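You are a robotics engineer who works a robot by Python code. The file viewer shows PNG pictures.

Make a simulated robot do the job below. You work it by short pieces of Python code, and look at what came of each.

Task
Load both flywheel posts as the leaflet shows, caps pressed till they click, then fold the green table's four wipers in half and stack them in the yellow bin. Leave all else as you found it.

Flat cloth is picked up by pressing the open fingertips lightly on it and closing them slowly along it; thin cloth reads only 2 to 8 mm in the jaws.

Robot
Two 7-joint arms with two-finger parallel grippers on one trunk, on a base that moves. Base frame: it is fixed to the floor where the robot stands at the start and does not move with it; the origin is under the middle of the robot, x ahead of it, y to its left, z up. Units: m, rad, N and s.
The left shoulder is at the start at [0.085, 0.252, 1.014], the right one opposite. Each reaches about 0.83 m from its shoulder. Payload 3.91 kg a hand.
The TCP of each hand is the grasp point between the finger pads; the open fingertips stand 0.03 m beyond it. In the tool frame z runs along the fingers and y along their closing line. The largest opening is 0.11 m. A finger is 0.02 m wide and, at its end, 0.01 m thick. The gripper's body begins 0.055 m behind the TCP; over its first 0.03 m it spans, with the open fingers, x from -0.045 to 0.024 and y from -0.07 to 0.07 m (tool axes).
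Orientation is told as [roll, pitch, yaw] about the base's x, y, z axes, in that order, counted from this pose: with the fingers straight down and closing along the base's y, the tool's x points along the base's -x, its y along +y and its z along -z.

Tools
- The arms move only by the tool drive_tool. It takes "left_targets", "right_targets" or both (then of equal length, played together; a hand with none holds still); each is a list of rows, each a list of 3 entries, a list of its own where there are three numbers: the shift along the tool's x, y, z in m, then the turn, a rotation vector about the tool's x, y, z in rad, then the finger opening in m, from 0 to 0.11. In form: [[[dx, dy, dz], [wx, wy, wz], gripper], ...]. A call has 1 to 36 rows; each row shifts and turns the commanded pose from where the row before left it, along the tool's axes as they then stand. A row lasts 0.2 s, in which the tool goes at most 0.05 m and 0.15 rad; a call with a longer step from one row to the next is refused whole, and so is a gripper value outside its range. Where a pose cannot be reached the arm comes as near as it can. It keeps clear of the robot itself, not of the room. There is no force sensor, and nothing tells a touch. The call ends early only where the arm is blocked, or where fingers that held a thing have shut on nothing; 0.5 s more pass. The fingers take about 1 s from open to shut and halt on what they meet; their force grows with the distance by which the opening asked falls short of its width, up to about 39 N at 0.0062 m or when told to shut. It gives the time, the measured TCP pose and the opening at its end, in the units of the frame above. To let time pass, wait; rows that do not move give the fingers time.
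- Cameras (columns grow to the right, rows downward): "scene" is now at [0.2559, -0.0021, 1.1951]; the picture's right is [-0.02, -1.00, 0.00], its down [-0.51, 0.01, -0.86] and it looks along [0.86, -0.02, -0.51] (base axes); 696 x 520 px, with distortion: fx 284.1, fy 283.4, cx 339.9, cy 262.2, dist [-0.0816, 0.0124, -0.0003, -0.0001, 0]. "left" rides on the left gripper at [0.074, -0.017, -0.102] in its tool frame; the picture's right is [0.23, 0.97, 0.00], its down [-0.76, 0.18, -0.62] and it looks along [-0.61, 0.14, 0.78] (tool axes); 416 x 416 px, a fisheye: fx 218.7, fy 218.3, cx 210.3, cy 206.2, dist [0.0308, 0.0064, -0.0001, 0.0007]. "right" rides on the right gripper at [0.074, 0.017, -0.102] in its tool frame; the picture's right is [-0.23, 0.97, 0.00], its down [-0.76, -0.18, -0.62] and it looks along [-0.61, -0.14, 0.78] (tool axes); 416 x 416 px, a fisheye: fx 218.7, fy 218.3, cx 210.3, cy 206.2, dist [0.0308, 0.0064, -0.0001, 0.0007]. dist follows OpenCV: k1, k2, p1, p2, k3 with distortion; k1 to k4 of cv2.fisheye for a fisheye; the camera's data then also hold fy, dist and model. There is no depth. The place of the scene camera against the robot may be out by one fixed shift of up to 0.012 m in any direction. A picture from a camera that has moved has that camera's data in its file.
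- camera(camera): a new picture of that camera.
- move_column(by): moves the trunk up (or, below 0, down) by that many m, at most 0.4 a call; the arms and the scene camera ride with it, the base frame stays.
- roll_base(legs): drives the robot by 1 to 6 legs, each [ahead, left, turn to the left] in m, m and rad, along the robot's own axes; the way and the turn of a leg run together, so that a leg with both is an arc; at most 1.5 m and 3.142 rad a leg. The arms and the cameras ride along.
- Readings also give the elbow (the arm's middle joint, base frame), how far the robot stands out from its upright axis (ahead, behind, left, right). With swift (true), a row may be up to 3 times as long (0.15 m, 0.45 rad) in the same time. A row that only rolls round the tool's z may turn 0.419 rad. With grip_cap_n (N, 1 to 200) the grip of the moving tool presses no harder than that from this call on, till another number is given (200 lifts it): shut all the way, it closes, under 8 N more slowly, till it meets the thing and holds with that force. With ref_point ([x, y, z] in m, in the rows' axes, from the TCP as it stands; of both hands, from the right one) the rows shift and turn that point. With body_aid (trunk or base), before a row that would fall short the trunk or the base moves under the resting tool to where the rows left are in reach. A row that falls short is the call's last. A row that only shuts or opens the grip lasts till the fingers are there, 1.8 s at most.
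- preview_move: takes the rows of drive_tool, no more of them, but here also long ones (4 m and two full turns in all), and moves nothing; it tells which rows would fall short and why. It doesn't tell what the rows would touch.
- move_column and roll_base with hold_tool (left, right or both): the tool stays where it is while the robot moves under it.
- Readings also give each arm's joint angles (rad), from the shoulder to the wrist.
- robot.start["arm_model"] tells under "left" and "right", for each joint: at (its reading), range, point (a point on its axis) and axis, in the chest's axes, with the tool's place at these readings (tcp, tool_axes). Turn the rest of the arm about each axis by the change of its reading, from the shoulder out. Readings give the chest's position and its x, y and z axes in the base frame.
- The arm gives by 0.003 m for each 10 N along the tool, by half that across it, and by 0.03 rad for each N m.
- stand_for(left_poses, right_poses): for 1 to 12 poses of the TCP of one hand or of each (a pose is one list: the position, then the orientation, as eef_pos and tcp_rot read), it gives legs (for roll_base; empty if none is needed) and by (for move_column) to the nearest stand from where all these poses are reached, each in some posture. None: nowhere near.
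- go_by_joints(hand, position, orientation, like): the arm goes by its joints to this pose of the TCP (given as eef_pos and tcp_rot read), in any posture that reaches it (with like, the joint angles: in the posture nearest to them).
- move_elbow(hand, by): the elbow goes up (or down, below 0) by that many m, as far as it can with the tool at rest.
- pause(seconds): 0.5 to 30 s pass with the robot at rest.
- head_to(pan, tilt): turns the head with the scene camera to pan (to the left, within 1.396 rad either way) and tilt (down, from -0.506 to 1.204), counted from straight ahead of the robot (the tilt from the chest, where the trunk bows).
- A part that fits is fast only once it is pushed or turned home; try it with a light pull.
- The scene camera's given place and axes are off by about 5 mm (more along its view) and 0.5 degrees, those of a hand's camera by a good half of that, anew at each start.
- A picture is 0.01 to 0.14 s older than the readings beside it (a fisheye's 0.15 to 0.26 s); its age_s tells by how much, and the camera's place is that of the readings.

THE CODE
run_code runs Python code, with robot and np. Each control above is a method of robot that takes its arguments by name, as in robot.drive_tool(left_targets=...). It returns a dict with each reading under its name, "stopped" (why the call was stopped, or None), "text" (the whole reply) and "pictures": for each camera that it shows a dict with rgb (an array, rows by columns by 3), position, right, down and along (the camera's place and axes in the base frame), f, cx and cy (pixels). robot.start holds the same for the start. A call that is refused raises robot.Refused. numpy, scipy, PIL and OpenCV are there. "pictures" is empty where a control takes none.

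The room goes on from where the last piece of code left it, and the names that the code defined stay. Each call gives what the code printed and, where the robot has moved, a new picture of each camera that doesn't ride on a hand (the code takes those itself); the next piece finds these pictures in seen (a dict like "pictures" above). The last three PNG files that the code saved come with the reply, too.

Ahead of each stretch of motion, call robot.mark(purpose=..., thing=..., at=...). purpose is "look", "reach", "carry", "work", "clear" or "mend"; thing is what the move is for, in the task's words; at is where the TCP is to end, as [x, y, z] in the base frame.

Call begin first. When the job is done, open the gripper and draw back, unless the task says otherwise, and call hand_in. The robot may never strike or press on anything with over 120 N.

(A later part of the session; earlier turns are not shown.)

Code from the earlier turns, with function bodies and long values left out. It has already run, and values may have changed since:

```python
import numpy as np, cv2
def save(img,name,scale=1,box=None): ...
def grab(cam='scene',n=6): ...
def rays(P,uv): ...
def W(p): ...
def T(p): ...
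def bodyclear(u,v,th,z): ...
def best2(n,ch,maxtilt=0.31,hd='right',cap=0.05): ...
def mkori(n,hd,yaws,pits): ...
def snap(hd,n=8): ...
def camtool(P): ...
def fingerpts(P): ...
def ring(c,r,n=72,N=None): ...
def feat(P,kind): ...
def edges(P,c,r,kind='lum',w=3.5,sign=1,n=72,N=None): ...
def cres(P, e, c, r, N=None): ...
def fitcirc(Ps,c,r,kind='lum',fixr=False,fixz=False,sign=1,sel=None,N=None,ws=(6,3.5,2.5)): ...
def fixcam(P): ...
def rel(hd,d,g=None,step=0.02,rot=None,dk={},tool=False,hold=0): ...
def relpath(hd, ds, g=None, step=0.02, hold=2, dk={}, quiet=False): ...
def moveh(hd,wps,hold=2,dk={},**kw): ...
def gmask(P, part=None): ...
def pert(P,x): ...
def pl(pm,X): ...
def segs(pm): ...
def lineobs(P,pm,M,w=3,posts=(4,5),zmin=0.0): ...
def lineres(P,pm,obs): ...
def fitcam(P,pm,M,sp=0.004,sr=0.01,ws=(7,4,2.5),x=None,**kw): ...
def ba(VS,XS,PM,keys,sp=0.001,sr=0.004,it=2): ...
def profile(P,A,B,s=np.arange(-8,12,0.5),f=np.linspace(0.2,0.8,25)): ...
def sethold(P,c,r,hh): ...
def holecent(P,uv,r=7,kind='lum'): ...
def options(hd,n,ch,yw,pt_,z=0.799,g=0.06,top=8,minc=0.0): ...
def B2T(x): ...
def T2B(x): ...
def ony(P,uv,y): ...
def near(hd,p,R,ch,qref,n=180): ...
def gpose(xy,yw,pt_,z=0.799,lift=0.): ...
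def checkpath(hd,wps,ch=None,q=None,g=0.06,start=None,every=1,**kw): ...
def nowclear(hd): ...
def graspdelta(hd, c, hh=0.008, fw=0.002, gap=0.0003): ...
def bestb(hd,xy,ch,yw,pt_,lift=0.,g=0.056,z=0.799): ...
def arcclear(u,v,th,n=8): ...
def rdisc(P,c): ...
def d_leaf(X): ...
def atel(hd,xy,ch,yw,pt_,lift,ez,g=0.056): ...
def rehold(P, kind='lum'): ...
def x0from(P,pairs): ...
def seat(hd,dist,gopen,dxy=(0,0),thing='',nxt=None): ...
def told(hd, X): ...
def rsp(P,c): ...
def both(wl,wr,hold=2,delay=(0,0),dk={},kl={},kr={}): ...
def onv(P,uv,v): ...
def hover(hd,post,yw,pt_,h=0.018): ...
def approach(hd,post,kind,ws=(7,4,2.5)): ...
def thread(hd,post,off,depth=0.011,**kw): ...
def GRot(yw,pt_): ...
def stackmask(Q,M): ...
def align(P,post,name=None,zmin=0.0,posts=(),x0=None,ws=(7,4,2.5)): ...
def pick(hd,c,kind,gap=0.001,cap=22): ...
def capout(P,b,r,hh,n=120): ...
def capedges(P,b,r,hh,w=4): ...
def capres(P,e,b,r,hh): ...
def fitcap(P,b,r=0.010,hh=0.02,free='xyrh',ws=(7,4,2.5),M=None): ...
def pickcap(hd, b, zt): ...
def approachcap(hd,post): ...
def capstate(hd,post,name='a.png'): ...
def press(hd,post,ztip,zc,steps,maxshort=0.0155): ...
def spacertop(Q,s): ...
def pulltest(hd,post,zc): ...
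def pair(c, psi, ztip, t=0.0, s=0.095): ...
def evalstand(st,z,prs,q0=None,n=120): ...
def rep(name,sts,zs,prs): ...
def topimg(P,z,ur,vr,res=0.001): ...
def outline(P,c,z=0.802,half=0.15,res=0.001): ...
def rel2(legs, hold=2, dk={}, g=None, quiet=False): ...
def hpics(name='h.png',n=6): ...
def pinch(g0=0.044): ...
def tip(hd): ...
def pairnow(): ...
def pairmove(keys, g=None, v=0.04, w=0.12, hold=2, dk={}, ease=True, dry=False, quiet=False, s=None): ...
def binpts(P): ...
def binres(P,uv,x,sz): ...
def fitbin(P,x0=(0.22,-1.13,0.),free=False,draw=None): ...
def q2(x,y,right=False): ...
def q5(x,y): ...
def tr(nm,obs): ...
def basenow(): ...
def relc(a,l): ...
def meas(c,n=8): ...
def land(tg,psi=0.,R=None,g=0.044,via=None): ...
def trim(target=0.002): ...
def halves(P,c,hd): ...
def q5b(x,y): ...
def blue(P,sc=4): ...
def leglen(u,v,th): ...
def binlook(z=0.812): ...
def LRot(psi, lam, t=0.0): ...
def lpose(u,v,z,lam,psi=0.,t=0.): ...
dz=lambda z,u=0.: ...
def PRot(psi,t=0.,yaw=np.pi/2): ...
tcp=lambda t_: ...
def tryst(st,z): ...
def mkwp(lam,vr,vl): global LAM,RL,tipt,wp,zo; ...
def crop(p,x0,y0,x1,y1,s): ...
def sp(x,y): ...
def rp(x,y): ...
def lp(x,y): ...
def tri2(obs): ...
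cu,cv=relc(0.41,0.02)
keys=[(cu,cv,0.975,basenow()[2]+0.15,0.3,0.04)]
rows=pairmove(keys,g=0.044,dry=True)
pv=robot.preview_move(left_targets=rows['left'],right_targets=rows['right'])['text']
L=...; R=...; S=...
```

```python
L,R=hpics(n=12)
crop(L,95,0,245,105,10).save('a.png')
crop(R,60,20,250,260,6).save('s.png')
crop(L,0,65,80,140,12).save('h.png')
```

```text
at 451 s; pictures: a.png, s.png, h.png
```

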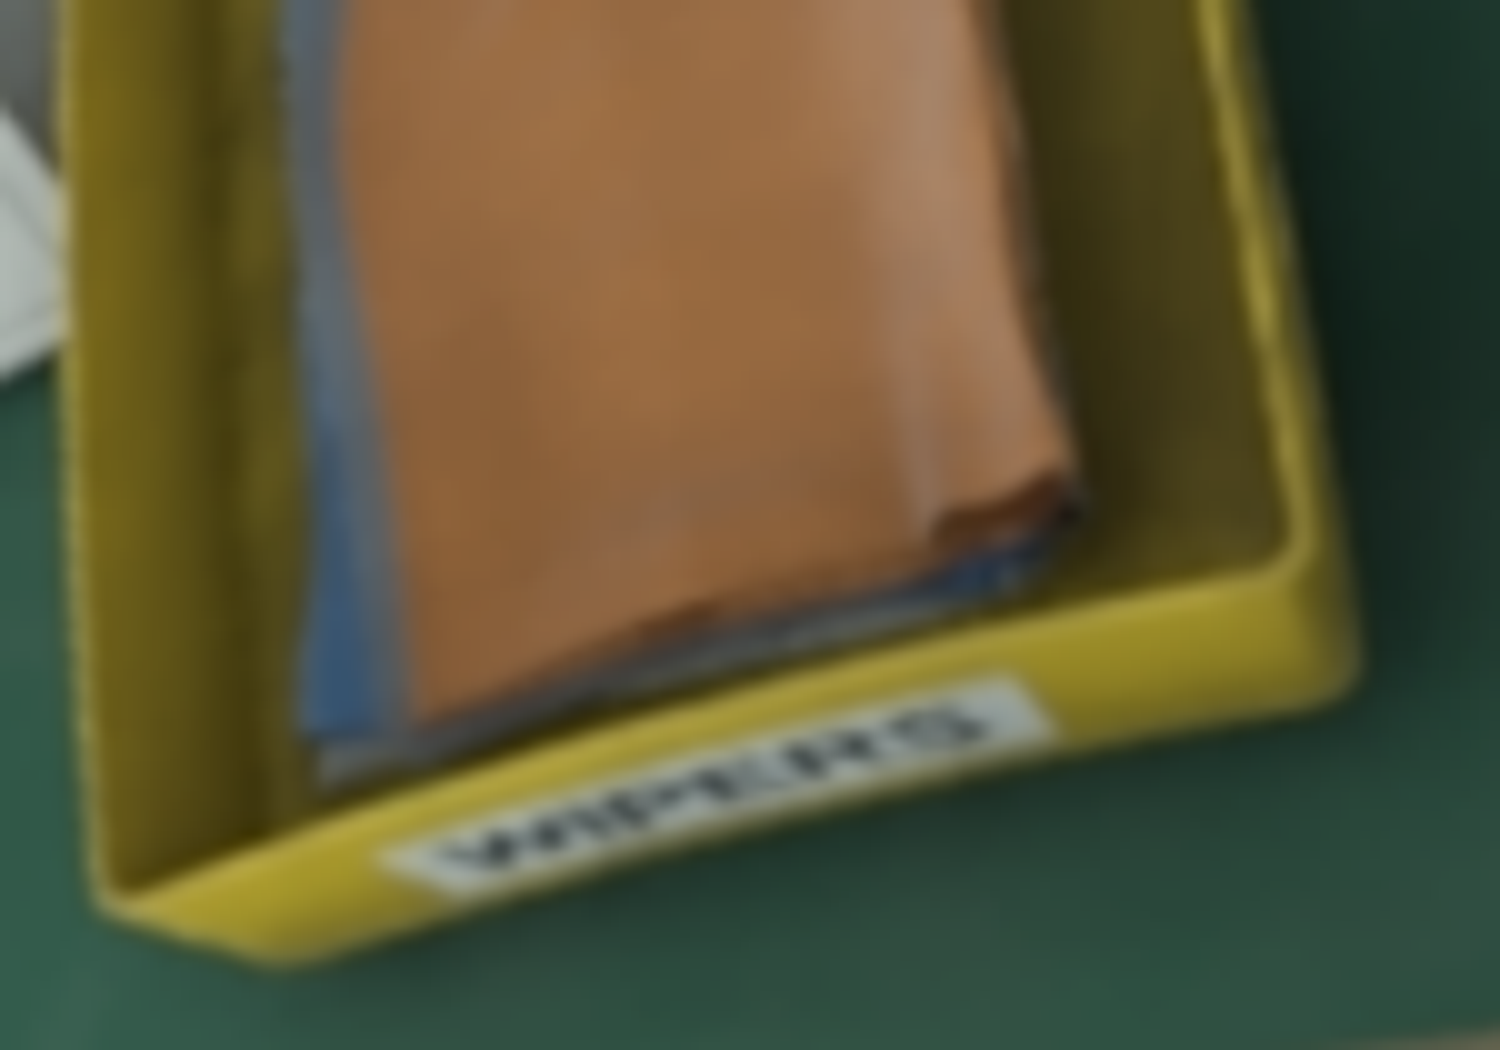

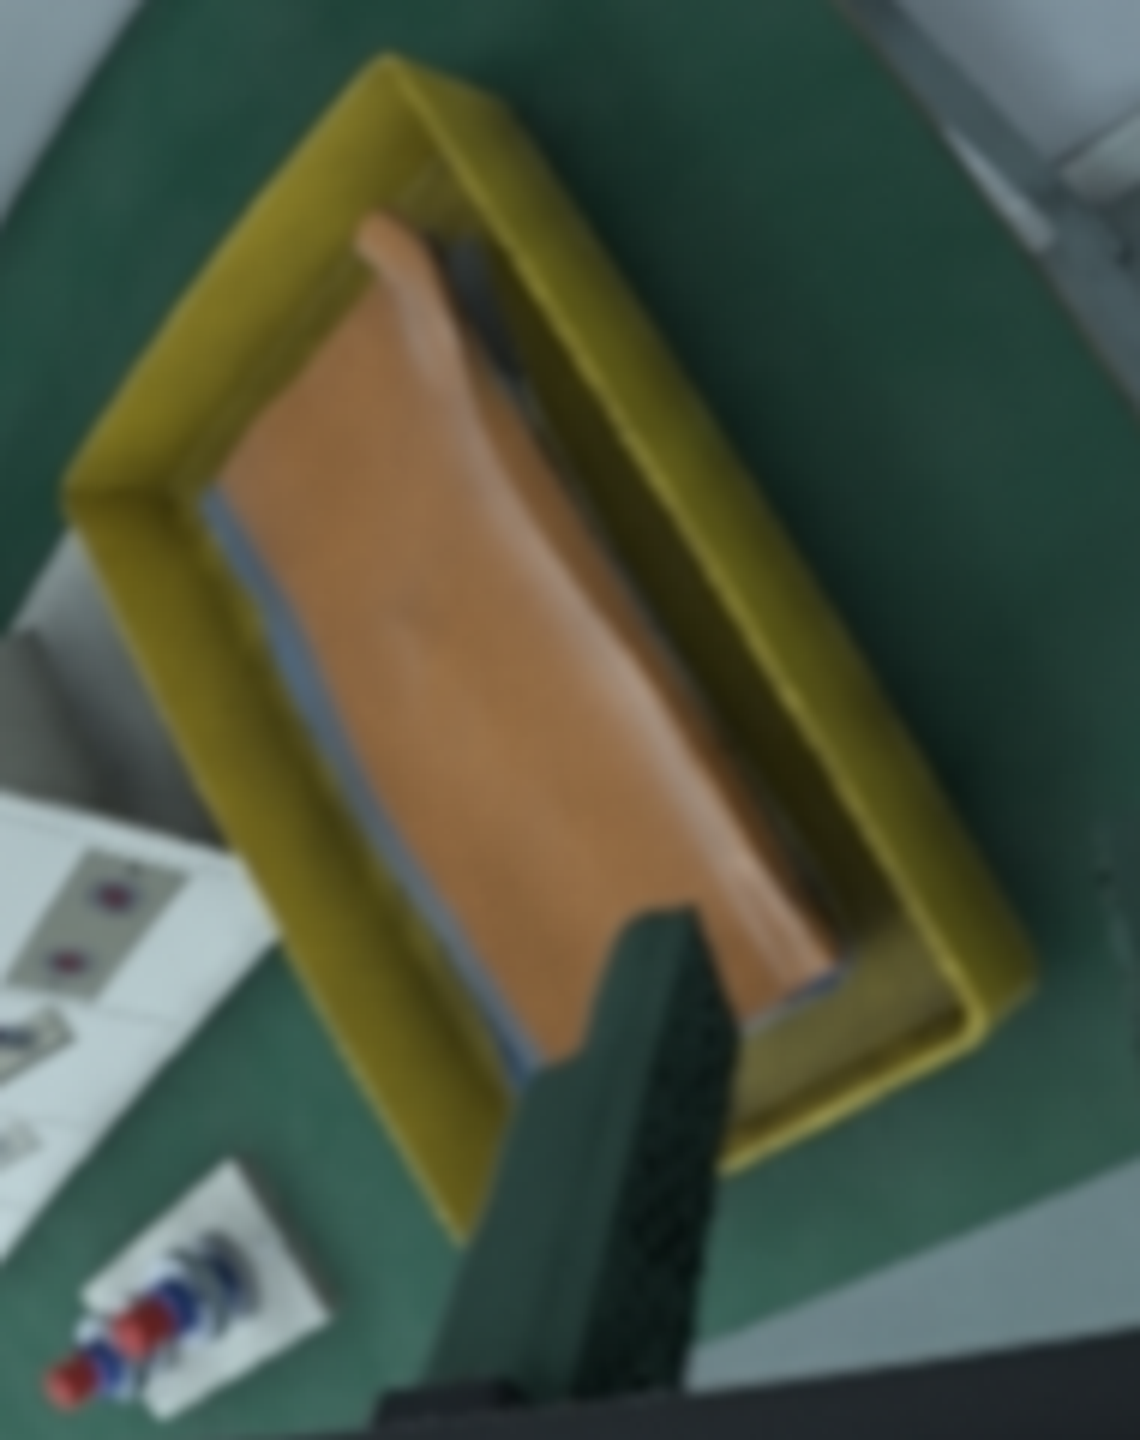

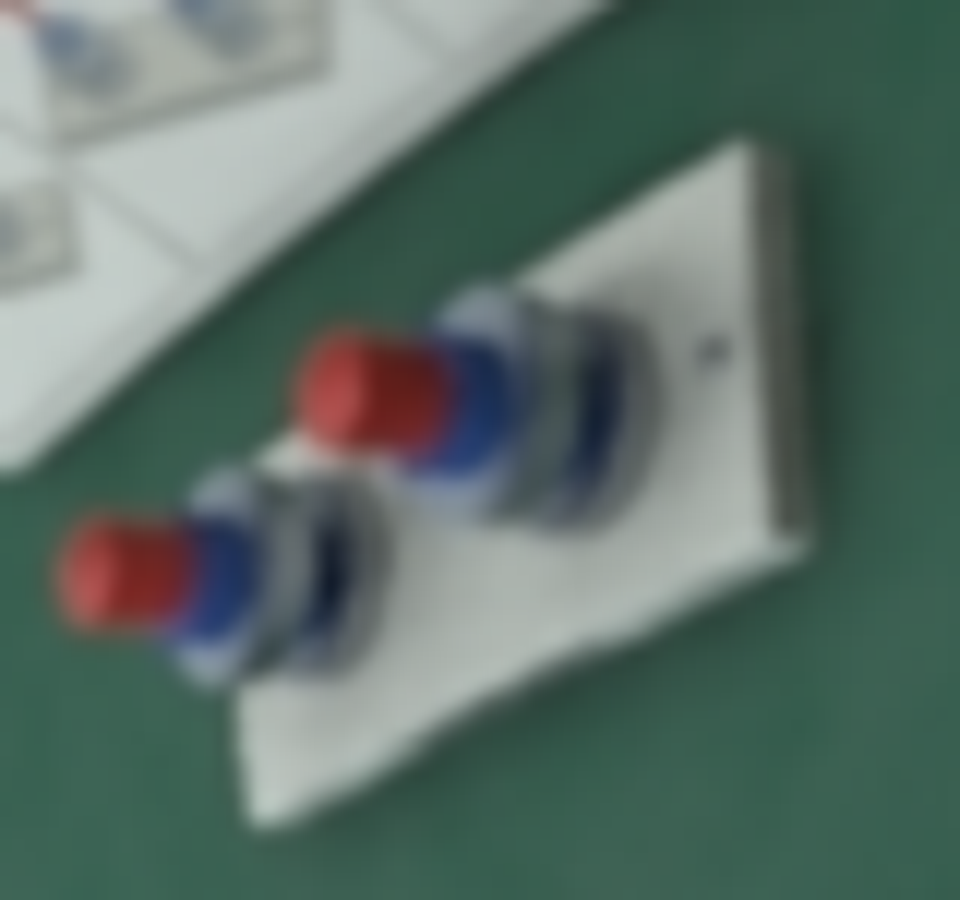

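Request:
hand_in()

```text
Handed in.
```

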